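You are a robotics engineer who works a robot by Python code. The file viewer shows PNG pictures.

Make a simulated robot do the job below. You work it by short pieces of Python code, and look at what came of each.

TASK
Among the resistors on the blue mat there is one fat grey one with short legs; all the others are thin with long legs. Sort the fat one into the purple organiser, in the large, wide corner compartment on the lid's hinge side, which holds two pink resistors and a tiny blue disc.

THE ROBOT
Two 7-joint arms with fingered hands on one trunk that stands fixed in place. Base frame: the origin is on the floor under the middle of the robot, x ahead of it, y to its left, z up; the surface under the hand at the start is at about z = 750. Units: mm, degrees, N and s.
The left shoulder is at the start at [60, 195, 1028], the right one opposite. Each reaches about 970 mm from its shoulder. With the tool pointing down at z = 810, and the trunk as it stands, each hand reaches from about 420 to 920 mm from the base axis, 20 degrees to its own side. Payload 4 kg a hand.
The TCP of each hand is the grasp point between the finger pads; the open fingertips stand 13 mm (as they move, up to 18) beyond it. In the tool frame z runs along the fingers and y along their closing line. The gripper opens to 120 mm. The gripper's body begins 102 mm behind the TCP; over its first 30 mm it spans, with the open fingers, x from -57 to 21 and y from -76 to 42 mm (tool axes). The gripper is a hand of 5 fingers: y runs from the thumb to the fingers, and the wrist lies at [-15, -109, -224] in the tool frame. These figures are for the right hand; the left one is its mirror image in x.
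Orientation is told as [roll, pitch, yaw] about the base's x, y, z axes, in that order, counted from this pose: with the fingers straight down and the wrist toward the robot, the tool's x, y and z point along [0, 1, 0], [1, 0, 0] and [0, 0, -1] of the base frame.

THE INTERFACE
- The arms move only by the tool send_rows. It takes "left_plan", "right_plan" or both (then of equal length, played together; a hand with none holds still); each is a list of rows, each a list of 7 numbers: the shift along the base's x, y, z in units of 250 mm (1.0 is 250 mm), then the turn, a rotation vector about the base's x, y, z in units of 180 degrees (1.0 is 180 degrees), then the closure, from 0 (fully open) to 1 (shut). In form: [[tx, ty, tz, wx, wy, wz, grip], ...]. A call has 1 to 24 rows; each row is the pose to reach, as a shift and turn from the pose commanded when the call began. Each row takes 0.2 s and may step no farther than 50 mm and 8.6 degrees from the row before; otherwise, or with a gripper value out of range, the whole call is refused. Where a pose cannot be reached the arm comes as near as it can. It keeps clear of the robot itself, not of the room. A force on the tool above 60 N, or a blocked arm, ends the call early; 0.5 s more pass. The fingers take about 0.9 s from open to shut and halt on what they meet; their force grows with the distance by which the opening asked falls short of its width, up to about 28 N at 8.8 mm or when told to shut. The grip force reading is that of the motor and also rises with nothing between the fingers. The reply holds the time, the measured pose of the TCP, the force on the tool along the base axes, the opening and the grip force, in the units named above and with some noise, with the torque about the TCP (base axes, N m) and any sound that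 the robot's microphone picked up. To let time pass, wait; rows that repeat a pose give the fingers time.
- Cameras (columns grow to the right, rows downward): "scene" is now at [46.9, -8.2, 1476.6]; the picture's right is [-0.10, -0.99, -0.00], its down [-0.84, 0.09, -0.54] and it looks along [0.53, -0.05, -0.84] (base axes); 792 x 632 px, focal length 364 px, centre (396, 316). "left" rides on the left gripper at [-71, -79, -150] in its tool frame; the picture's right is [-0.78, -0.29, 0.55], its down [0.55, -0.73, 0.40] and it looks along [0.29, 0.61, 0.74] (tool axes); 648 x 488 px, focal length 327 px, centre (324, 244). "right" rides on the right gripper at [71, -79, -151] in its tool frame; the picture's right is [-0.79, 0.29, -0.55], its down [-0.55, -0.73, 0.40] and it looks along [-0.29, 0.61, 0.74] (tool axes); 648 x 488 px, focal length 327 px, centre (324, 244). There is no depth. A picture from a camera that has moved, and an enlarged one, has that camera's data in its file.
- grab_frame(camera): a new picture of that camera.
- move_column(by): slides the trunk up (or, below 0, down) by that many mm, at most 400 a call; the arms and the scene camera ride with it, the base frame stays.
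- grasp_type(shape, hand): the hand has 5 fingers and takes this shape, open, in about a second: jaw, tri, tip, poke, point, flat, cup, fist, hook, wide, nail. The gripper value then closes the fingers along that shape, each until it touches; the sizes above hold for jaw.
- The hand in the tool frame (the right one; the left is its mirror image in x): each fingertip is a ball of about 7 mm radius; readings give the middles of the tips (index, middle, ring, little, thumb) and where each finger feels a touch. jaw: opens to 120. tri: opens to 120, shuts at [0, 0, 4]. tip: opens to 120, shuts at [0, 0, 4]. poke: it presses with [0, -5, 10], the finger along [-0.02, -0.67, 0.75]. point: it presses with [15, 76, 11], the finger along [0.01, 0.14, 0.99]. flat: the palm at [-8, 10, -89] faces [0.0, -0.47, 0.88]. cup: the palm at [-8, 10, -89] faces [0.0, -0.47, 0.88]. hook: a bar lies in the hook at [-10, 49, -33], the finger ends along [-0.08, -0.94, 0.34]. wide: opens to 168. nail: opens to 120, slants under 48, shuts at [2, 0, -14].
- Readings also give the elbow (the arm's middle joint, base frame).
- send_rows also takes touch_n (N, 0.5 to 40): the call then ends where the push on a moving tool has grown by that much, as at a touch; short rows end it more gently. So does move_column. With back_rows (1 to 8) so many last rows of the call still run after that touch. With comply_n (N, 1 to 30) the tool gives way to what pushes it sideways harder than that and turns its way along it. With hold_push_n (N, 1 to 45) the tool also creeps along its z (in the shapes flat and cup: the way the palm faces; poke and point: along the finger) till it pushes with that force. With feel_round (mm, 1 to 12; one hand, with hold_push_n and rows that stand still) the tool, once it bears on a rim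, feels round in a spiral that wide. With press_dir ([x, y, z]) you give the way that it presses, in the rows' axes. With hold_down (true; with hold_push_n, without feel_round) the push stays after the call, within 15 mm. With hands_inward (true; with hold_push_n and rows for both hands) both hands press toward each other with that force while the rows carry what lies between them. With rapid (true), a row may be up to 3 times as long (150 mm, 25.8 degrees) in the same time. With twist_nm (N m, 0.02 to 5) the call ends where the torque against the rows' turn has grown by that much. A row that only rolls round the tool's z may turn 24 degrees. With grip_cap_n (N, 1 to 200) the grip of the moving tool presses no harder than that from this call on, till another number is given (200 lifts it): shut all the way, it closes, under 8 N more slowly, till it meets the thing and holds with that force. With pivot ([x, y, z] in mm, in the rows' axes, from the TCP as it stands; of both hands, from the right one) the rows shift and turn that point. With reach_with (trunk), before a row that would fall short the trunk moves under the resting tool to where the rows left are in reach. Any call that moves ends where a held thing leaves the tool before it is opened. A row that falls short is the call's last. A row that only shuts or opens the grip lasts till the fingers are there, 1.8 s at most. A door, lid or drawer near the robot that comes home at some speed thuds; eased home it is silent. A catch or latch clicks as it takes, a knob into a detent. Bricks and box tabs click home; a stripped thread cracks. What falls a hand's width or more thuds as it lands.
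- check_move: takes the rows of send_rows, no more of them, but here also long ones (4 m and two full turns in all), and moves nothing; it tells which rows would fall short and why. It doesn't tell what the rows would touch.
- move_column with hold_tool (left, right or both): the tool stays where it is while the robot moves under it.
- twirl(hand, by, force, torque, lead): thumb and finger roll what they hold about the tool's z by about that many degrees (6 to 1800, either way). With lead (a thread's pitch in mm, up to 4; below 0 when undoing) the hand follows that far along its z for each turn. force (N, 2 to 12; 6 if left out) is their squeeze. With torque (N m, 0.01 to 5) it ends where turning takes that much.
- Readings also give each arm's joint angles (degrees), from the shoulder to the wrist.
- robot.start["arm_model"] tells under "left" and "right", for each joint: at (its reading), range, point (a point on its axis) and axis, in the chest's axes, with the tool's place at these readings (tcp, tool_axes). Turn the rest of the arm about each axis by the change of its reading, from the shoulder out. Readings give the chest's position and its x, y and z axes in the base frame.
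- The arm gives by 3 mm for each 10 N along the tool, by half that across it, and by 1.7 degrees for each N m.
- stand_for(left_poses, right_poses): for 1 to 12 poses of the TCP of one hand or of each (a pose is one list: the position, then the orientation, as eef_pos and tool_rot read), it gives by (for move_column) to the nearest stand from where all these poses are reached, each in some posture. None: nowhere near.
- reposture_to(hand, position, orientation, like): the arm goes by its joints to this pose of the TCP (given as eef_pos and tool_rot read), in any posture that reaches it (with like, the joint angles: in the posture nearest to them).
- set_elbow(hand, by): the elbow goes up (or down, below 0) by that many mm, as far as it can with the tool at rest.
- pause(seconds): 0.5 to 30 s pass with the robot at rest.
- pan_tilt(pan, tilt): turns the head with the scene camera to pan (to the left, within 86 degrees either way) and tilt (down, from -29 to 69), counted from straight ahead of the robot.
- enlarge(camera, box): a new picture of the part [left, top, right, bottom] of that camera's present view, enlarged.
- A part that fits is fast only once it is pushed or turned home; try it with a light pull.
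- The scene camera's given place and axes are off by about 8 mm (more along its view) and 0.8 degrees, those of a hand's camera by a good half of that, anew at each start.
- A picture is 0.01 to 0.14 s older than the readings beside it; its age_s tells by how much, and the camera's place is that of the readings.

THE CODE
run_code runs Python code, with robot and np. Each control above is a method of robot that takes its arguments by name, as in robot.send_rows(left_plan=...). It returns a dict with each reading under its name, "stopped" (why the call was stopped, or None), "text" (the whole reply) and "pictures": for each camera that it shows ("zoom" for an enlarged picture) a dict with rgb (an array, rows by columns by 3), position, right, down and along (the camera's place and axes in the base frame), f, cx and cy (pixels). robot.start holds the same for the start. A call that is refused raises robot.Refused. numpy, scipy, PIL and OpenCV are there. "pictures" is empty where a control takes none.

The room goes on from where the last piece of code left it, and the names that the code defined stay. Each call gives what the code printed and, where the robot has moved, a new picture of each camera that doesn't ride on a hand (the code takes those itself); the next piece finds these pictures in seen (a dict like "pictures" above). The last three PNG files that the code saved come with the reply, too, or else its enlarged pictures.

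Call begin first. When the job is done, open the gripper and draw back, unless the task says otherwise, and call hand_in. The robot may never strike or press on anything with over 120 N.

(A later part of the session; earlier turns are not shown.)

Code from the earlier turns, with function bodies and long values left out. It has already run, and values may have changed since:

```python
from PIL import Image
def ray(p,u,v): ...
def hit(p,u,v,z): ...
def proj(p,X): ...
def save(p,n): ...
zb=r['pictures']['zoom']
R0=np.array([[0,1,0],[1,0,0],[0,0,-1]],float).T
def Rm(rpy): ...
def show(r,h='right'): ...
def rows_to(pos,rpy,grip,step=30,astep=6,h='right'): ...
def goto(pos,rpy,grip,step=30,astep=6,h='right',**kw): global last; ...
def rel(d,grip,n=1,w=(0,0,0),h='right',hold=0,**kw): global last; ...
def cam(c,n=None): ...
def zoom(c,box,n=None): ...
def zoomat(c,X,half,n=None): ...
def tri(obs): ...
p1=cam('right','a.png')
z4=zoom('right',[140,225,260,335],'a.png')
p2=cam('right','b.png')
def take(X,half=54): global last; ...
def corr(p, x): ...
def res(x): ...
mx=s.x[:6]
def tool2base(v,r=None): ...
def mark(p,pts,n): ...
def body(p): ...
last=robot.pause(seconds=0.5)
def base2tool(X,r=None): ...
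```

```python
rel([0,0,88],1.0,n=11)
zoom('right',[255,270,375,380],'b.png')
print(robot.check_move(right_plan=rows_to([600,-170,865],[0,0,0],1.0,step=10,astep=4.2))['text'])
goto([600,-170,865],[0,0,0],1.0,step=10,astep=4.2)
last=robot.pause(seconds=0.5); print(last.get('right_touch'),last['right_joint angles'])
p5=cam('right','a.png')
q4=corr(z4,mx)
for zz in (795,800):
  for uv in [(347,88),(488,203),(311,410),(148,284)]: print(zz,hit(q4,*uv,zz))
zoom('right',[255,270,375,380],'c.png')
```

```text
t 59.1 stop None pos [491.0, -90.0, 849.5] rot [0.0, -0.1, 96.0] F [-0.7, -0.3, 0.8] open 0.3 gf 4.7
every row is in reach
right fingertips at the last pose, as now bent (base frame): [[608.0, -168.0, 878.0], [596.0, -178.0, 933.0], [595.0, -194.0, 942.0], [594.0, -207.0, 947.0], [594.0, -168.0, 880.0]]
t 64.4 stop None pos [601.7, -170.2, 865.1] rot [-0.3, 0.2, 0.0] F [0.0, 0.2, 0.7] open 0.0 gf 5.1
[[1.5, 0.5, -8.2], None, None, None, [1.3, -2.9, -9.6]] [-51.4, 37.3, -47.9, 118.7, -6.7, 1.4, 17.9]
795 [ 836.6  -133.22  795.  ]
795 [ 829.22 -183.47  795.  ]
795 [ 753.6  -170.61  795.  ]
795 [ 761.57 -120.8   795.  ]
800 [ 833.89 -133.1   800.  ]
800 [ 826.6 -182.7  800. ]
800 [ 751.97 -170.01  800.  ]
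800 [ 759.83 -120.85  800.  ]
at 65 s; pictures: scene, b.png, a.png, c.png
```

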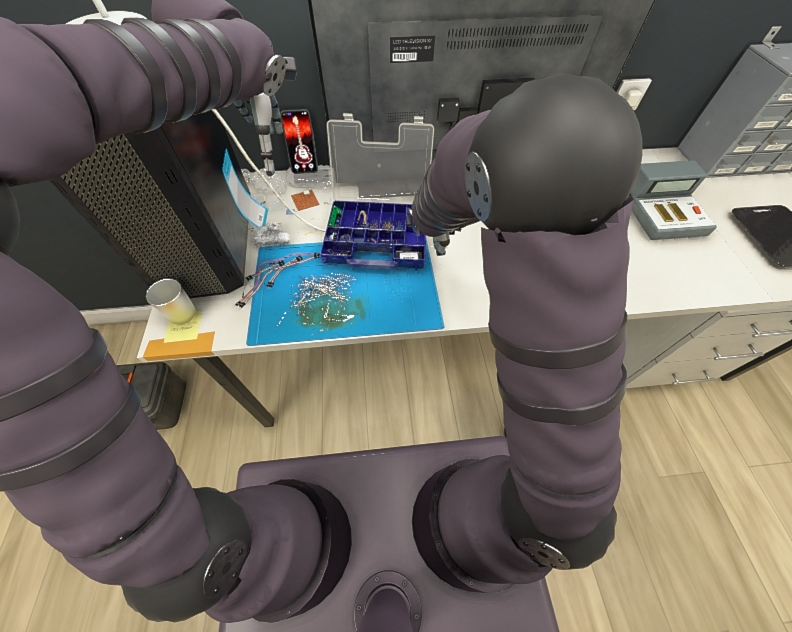

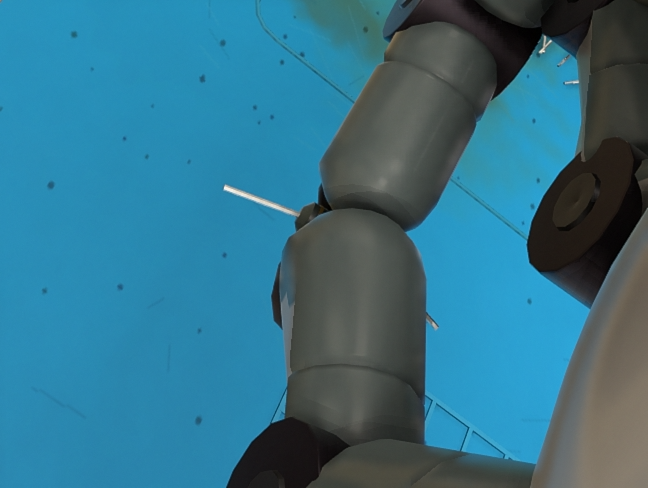

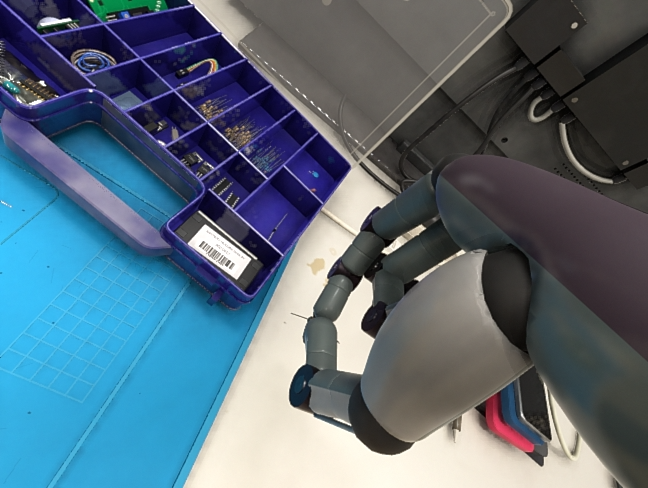

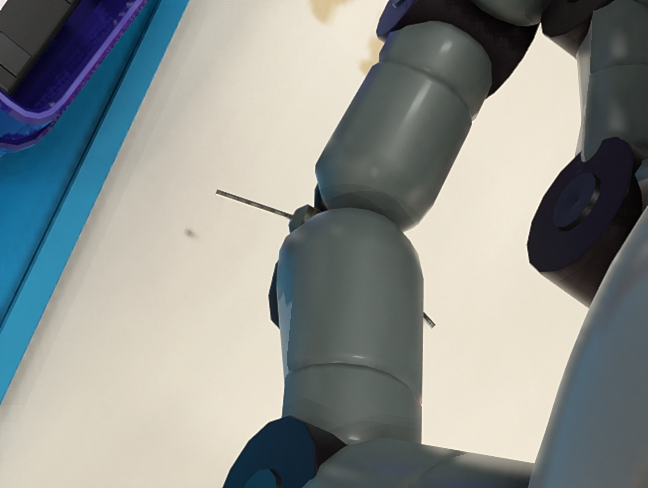

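```python
z9=zoom('right',[250,115,370,215],'a.png')
q5=corr(p5,mx); q1=corr(p1,mx); q2=corr(p2,mx)
print('lid top right',tri([(q5,511,5),(q1,346,160)]))
print('lid hinge',tri([(q5,356,164),(q1,243,266)]))
for uv in [(400,122),(450,69),(500,18)]:
    o,d=ray(q5,*uv)
    # plane of the organiser's right side
    n=np.array([0.168,0.986,0]); t=(np.array([829,-183.5,795])-o)@n/(d@n); print(o+t*d)
```

```text
lid top right (array([ 910.77, -195.39,  974.55]), [np.float64(1.5747616051795412), np.float64(1.5747616051794744)])
lid hinge (array([ 842.2 , -188.42,  790.1 ]), [np.float64(0.4237528405571836), np.float64(0.4237528405571)])
[ 838.38 -185.1   863.88]
[ 891.68 -194.18  911.83]
[ 929.45 -200.62  960.91]
at 65 s; pictures: a.png
```

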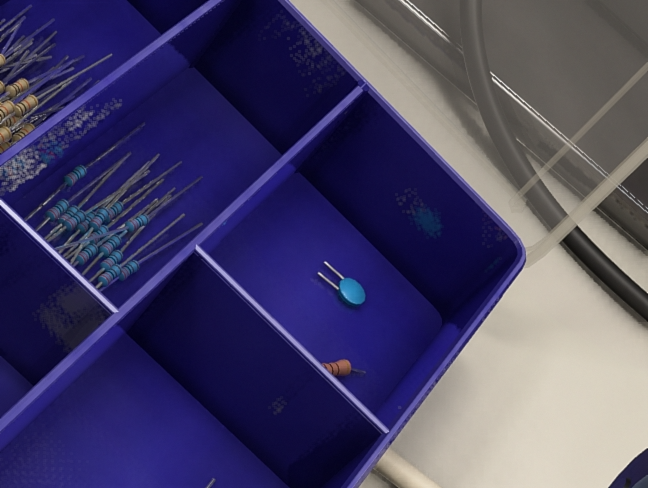

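```python
q9=corr(z9,mx)
C=[]
for a,b in [((363,87),(347,88)),((528,252),(488,203)),((388,432),(311,410)),((198,247),(148,284)),((351,291),(354,236)),((116,312),(55,363))]:
    X,e=tri([(q9,*a),(q4,*b)]); C.append(X); print(X,np.array(e))
cen=np.mean(C[:4],axis=0); print(cen)
print(robot.check_move(right_plan=rows_to([745,-150,850],[0,0,-9],1.0,step=10))['text'])
goto([745,-150,850],[0,0,-9],1.0,step=10)
last=robot.pause(seconds=0.5); print(last.get('right_touch'),last['right_joint angles'])
p6=cam('right','a.png')
cam('left','b.png')
zoom('right',[220,200,400,380],'c.png')
```

```text
[ 838.82 -132.85  791.11] [0.47 0.47]
[ 830.86 -184.23  791.73] [0.26 0.26]
[ 754.55 -170.73  792.26] [0.23 0.23]
[ 762.48 -120.17  792.71] [0.62 0.62]
[ 814.08 -158.73  763.16] [0.53 0.53]
[ 735.66 -113.7   792.7 ] [0.56 0.56]
[ 796.68 -152.    791.95]
every row is in reach
right fingertips at the last pose, as now bent (base frame): [[750.0, -148.0, 863.0], [738.0, -158.0, 919.0], [734.0, -173.0, 927.0], [731.0, -186.0, 932.0], [736.0, -146.0, 865.0]]
t 68.4 stop None pos [744.1, -150.7, 849.8] rot [0.0, 0.1, -8.6] F [0.9, 0.3, 0.4] open 0.0 gf 5.1
[[0.7, -0.4, -8.3], None, None, None, [0.6, -3.3, -8.9]] [-37.0, 55.4, -39.6, 85.8, -5.6, 15.6, 27.9]
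at 69 s; pictures: scene, a.png, b.png, c.png
```

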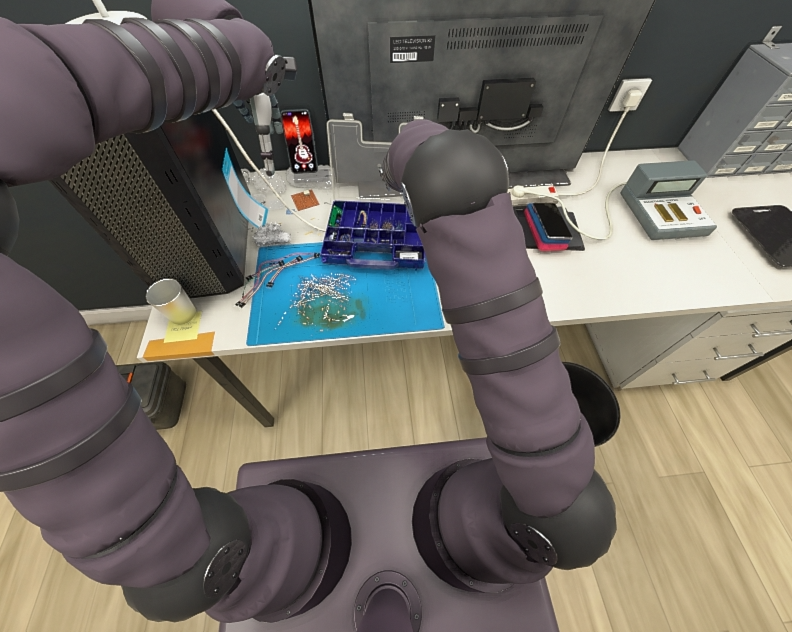

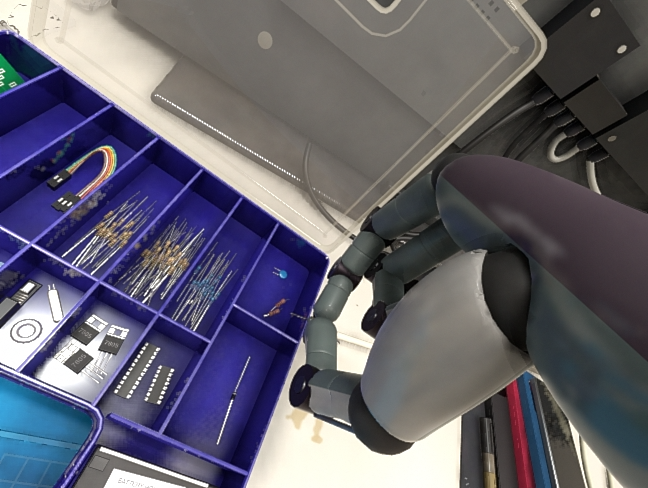

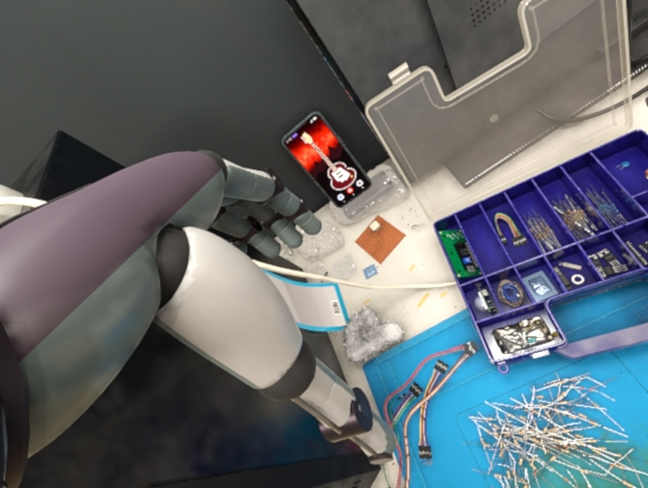

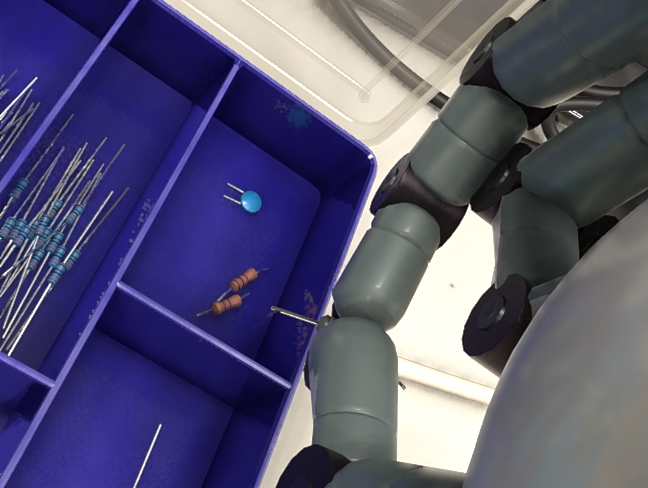

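```python
q6=corr(p6,mx)
print('lid top',tri([(q5,511,5),(q1,346,160),(q6,546,45)]))
def toolhit(q,u,v,x=5):
    o,d=ray(q,u,v); o=base2tool(o); d=R0.T@Rm(last['right_tool_rot']).inv().apply(d)
    return o+d*(x-o[0])/d[0]
for n,uv,x in [('DIP face',(335,268),14),('PIP face',(368,218),14),('thumb IP face',(299,385),15),('MCP',(437,172),16),('leg a',(291,313),18)]:
    print(n,toolhit(q6,*uv,x))
zz=corr(zoom('right',[255,270,375,380]),mx)
def toolhitz(q,u,v,z):
    o,d=ray(q,u,v); o=base2tool(o); d=R0.T@Rm(last['right_tool_rot']).inv().apply(d)
    return o+d*(z-o[2])/d[2]
print(toolhitz(zz,216,192,-7),toolhitz(zz,434,326,-7))
```

```text
lid top (array([ 909.6, -196. ,  974. ]), [np.float64(2.544136987261569), np.float64(1.2137303380272009), np.float64(2.3807142571353075)])
DIP face [ 14.    18.64 -26.63]
PIP face [ 14.    43.22 -43.63]
thumb IP face [ 15.   -39.49 -31.55]
MCP [ 16.    38.54 -88.03]
leg a [18.   -3.03 -4.42]
[19.12 -4.52 -7.  ] [-12.27  -4.75  -7.  ]
at 69 s; pictures: 148_zoom.png
```

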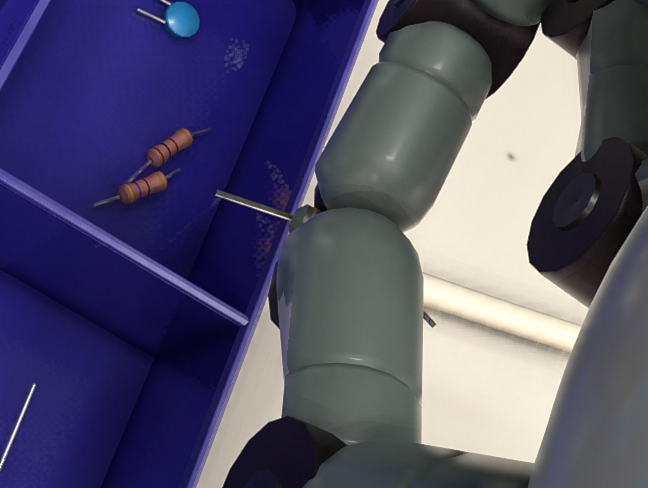

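```python
rpy=[0,0,-9]
goto([791,-152.5,812],rpy,1.0,step=6,touch_n=3)
last=robot.pause(seconds=0.5); show(last); print(last.get('right_touch'))
z10=zoom('right',[200,200,420,400]); q10=corr(z10,mx)
Xr=tool2base([3.5,-2.5,-7]); print(Xr)
mark(q10,[(c,1,(255,0,0)) for c in C]+[([Xr[0],Xr[1],h],1,(0,255,0)) for h in (763,792)],'a.png')
cam('right','b.png')
```

```text
t 71.9 stop None pos [791.8, -151.9, 813.4] rot [0.5, -0.3, -9.1] F [0.0, -0.2, 0.7] open 0.0 gf 5.1
t 72.4 stop None pos [792.0, -151.9, 813.5] rot [0.6, -0.3, -9.1] F [0.5, -0.1, 1.0] open 0.0 gf 4.7
[[1.1, 0.4, -8.0], None, None, None, [1.1, -2.7, -8.6]]
[ 790.04 -148.12  820.52]
at 72 s; pictures: scene, a.png, b.png
```

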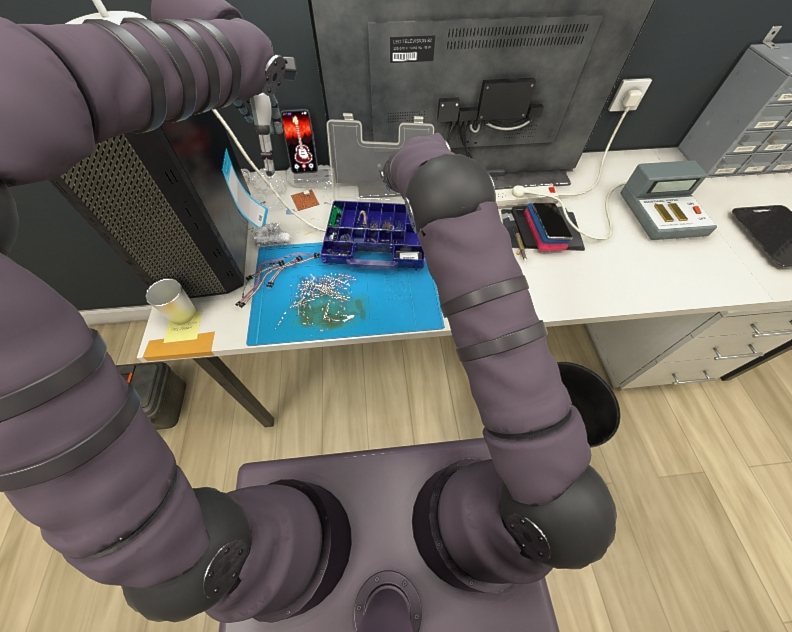

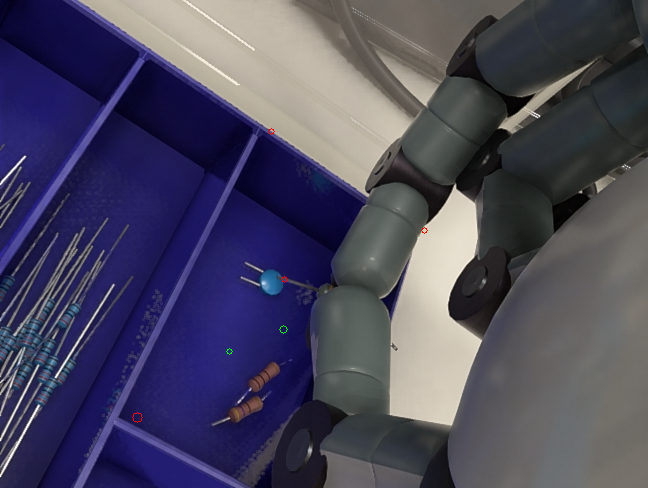

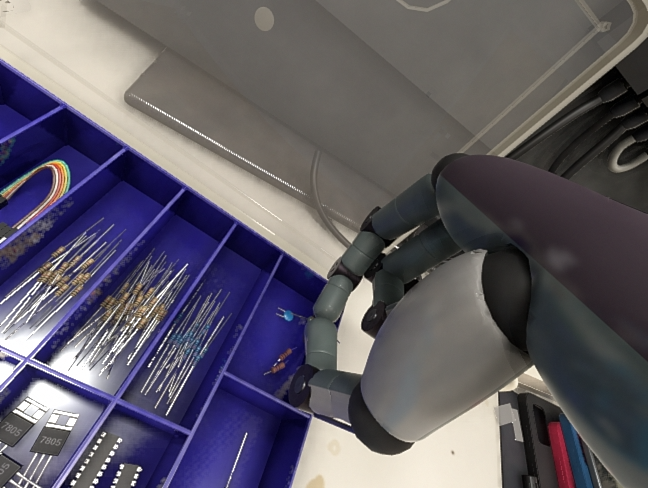

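```python
a=hit(q10,259,132,792);b=hit(q10,116,422,792); print(a,b,a-C[0],b-C[3])
d=((a-C[0])+(b-C[3]))/2
T=np.array([792.5+d[0],-153.5+d[1],780]); print(T)
goto(T,rpy,1.0,step=3,touch_n=1.5)
last=robot.pause(seconds=0.5); show(last); print(last.get('right_touch'))
z10=zoom('right',[200,200,420,420]); q10=corr(z10,mx)
Xr=tool2base([3.5,-2.5,-7]); print(Xr)
mark(q10,[(c,1,(255,0,0)) for c in C]+[([Xr[0],Xr[1],h],1,(0,255,0)) for h in (763,)],'a.png')
cam('right','b.png')
```

```text
[ 836.23 -129.37  792.  ] [ 760.7  -116.59  792.  ] [-2.58  3.48  0.89] [-1.77  3.58 -0.71]
[ 790.32 -149.97  780.  ]
t 75.3 stop None pos [789.8, -150.7, 779.3] rot [-0.5, 0.3, -9.0] F [-0.1, 0.2, 0.2] open 0.0 gf 5.3
t 75.8 stop None pos [789.6, -150.7, 779.2] rot [-0.5, 0.3, -9.0] F [0.7, -0.5, 0.1] open 0.0 gf 5.1
[[0.6, 0.4, -7.5], None, None, None, [1.0, -2.7, -9.0]]
[ 787.72 -146.8   786.18]
at 76 s; pictures: scene, a.png, b.png
```

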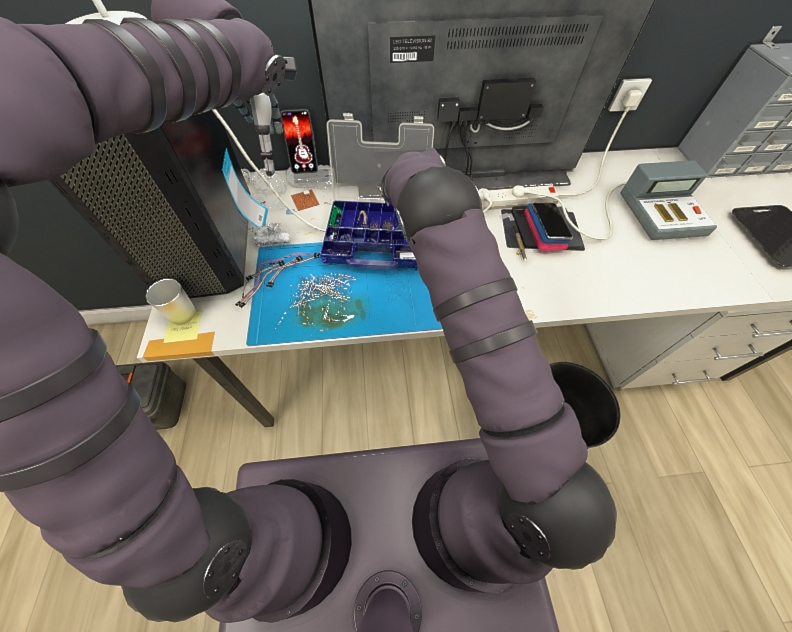

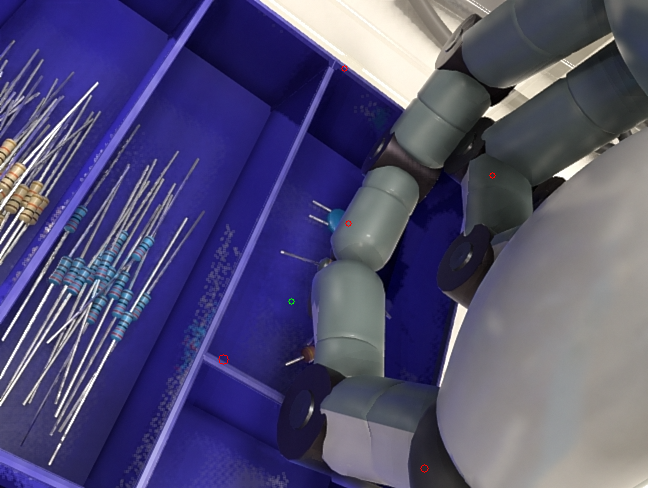

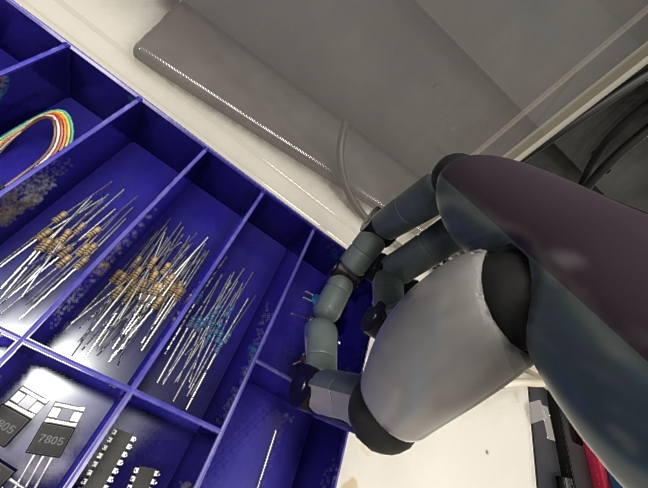

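```python
last=robot.send_rows(right_plan=[[0,0,0,0,0,0,g] for g in (0.97,0.95,0.93,0.92,0.92,0.92)]); show(last)
print(last.get('right_touch'),[l for l in last['text'].split('\n') if 'sound' in l.lower()])
last=robot.pause(seconds=0.7)
zoom('right',[240,260,380,380],'a.png')
```

```text
t 77.3 stop None pos [789.7, -150.7, 779.5] rot [-0.5, 0.3, -9.0] F [0.2, 0.1, 0.4] open 10.7 gf 0.1
[None, None, None, None, [0.1, -30.6, -12.3]] []
at 78 s; pictures: scene, a.png
```

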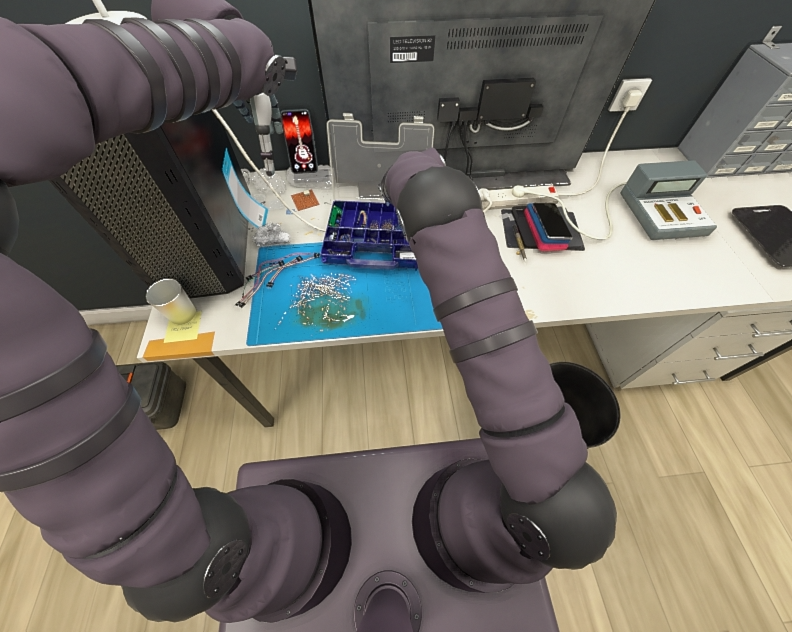

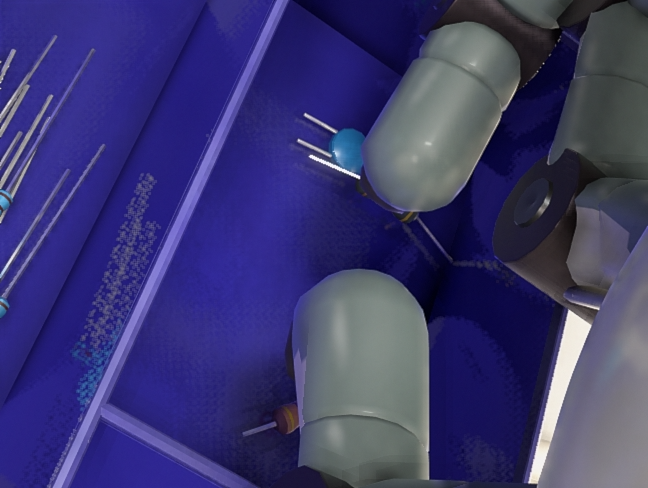

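```python
rel([0,0,30],0.92,n=6)
zoom('right',[240,260,380,380],'a.png')
rel([-45,0,40],0.92,n=5)
last=robot.pause(seconds=0.5)
z11=zoom('right',[215,215,345,345],'b.png')
```

```text
t 82.9 stop None pos [789.4, -151.6, 808.3] rot [-0.5, 0.3, -9.0] F [0.3, 0.1, -0.3] open 10.9 gf 0.2
t 84.4 stop None pos [745.0, -151.7, 847.7] rot [-0.5, 0.2, -9.0] F [0.5, -0.3, -0.8] open 10.9 gf 0.1
at 85 s; pictures: scene, a.png, b.png
```

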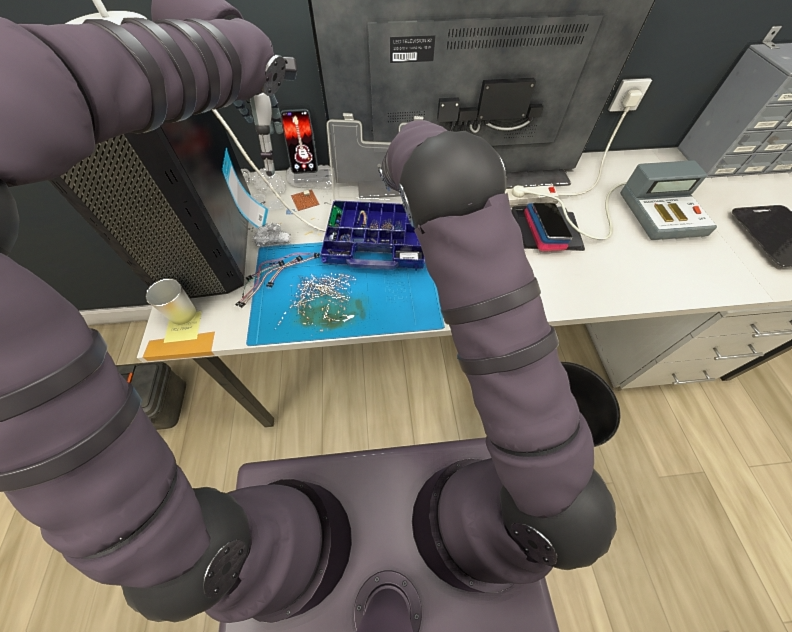

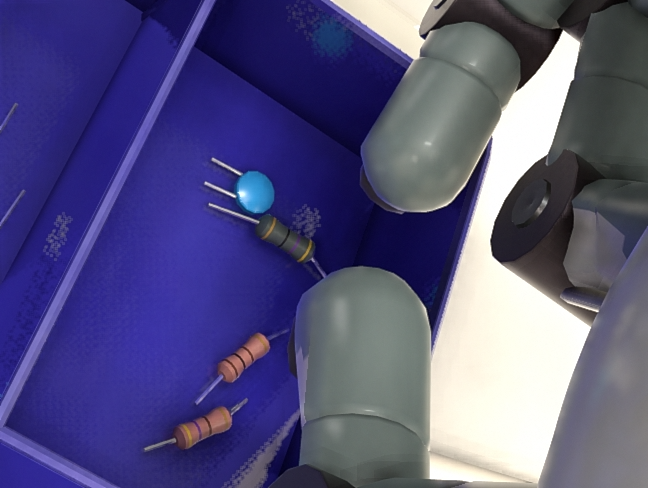

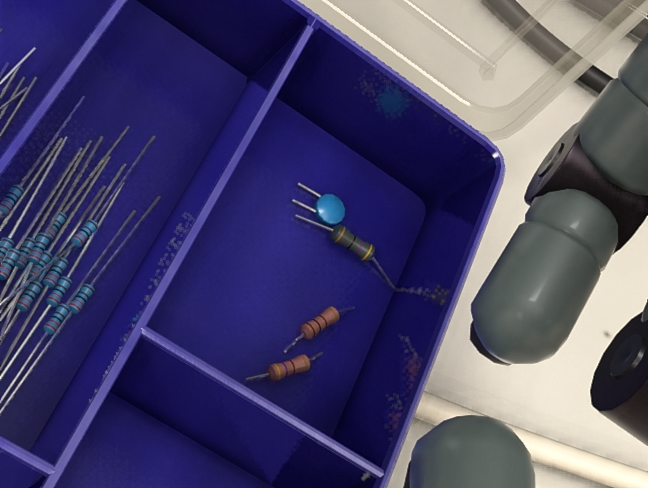

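```python
goto([680,-200,950],[0,0,0],0.92,step=20)
goto([500,-340,1050],[0,0,0],0.0,step=25,grip_cap_n=200)
last=robot.pause(seconds=2); show(last)
ze=zoom('scene',[230,90,520,350],'a.png')
zf=zoom('scene',[310,185,440,285])
Image.fromarray(np.hstack([zb['rgb'],zf['rgb']])).save('b.png')
zoom('scene',[240,240,450,350],'c.png')
```

```text
t 87.0 stop None pos [679.4, -198.7, 950.2] rot [0.3, -0.3, 0.2] F [-0.1, 0.2, 0.2] open 10.9 gf 0.1
t 89.6 stop None pos [502.5, -342.6, 1051.5] rot [0.0, 0.1, 0.1] F [0.3, 0.8, -0.6] open 120.0 gf 0.1
t 91.6 stop None pos [501.5, -341.5, 1050.6] rot [0.0, 0.2, 0.1] F [-1.0, 0.3, 0.6] open 120.0 gf 0.1
at 92 s; pictures: scene, a.png, b.png, c.png
```

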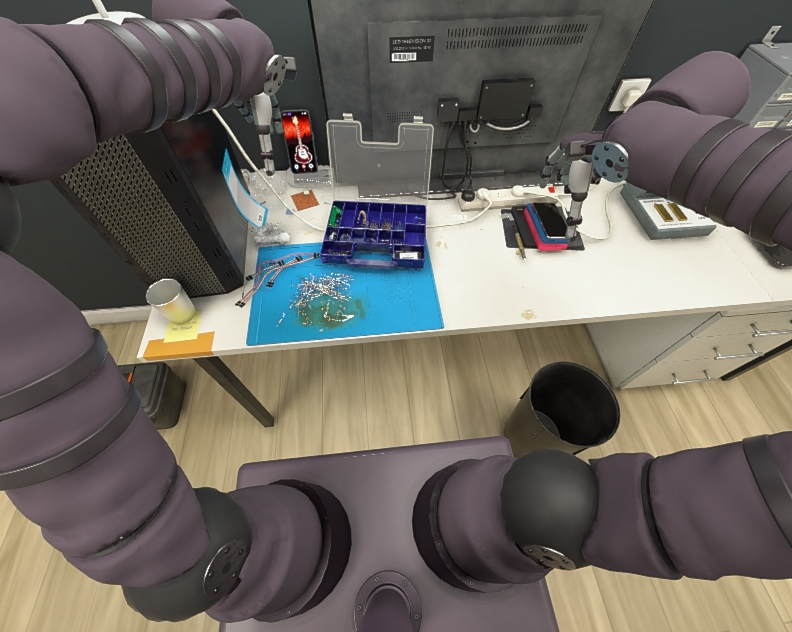

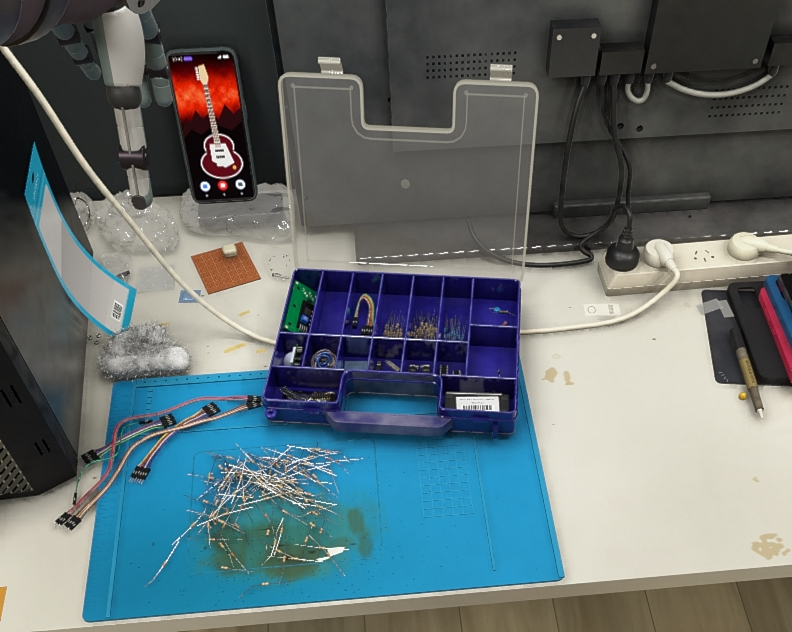

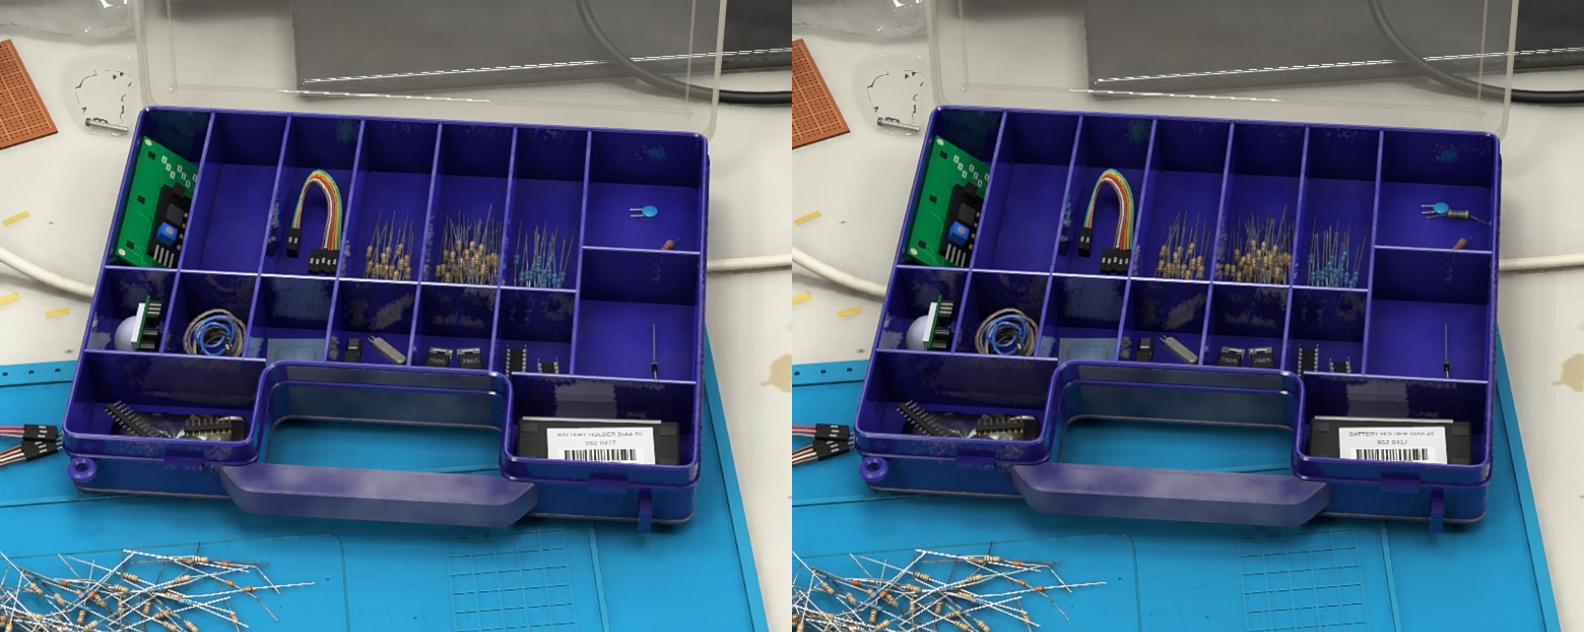

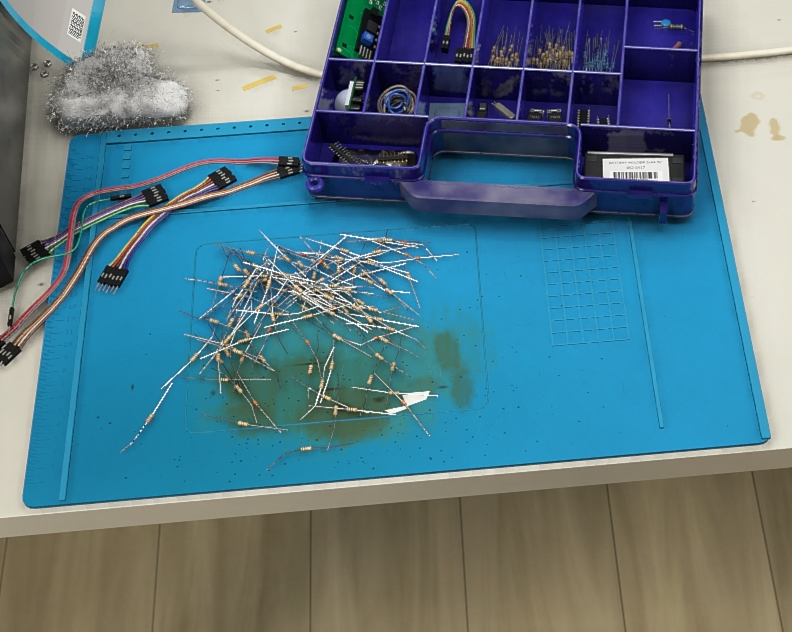

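Request:
hand_in()

```text
Handed in.
```

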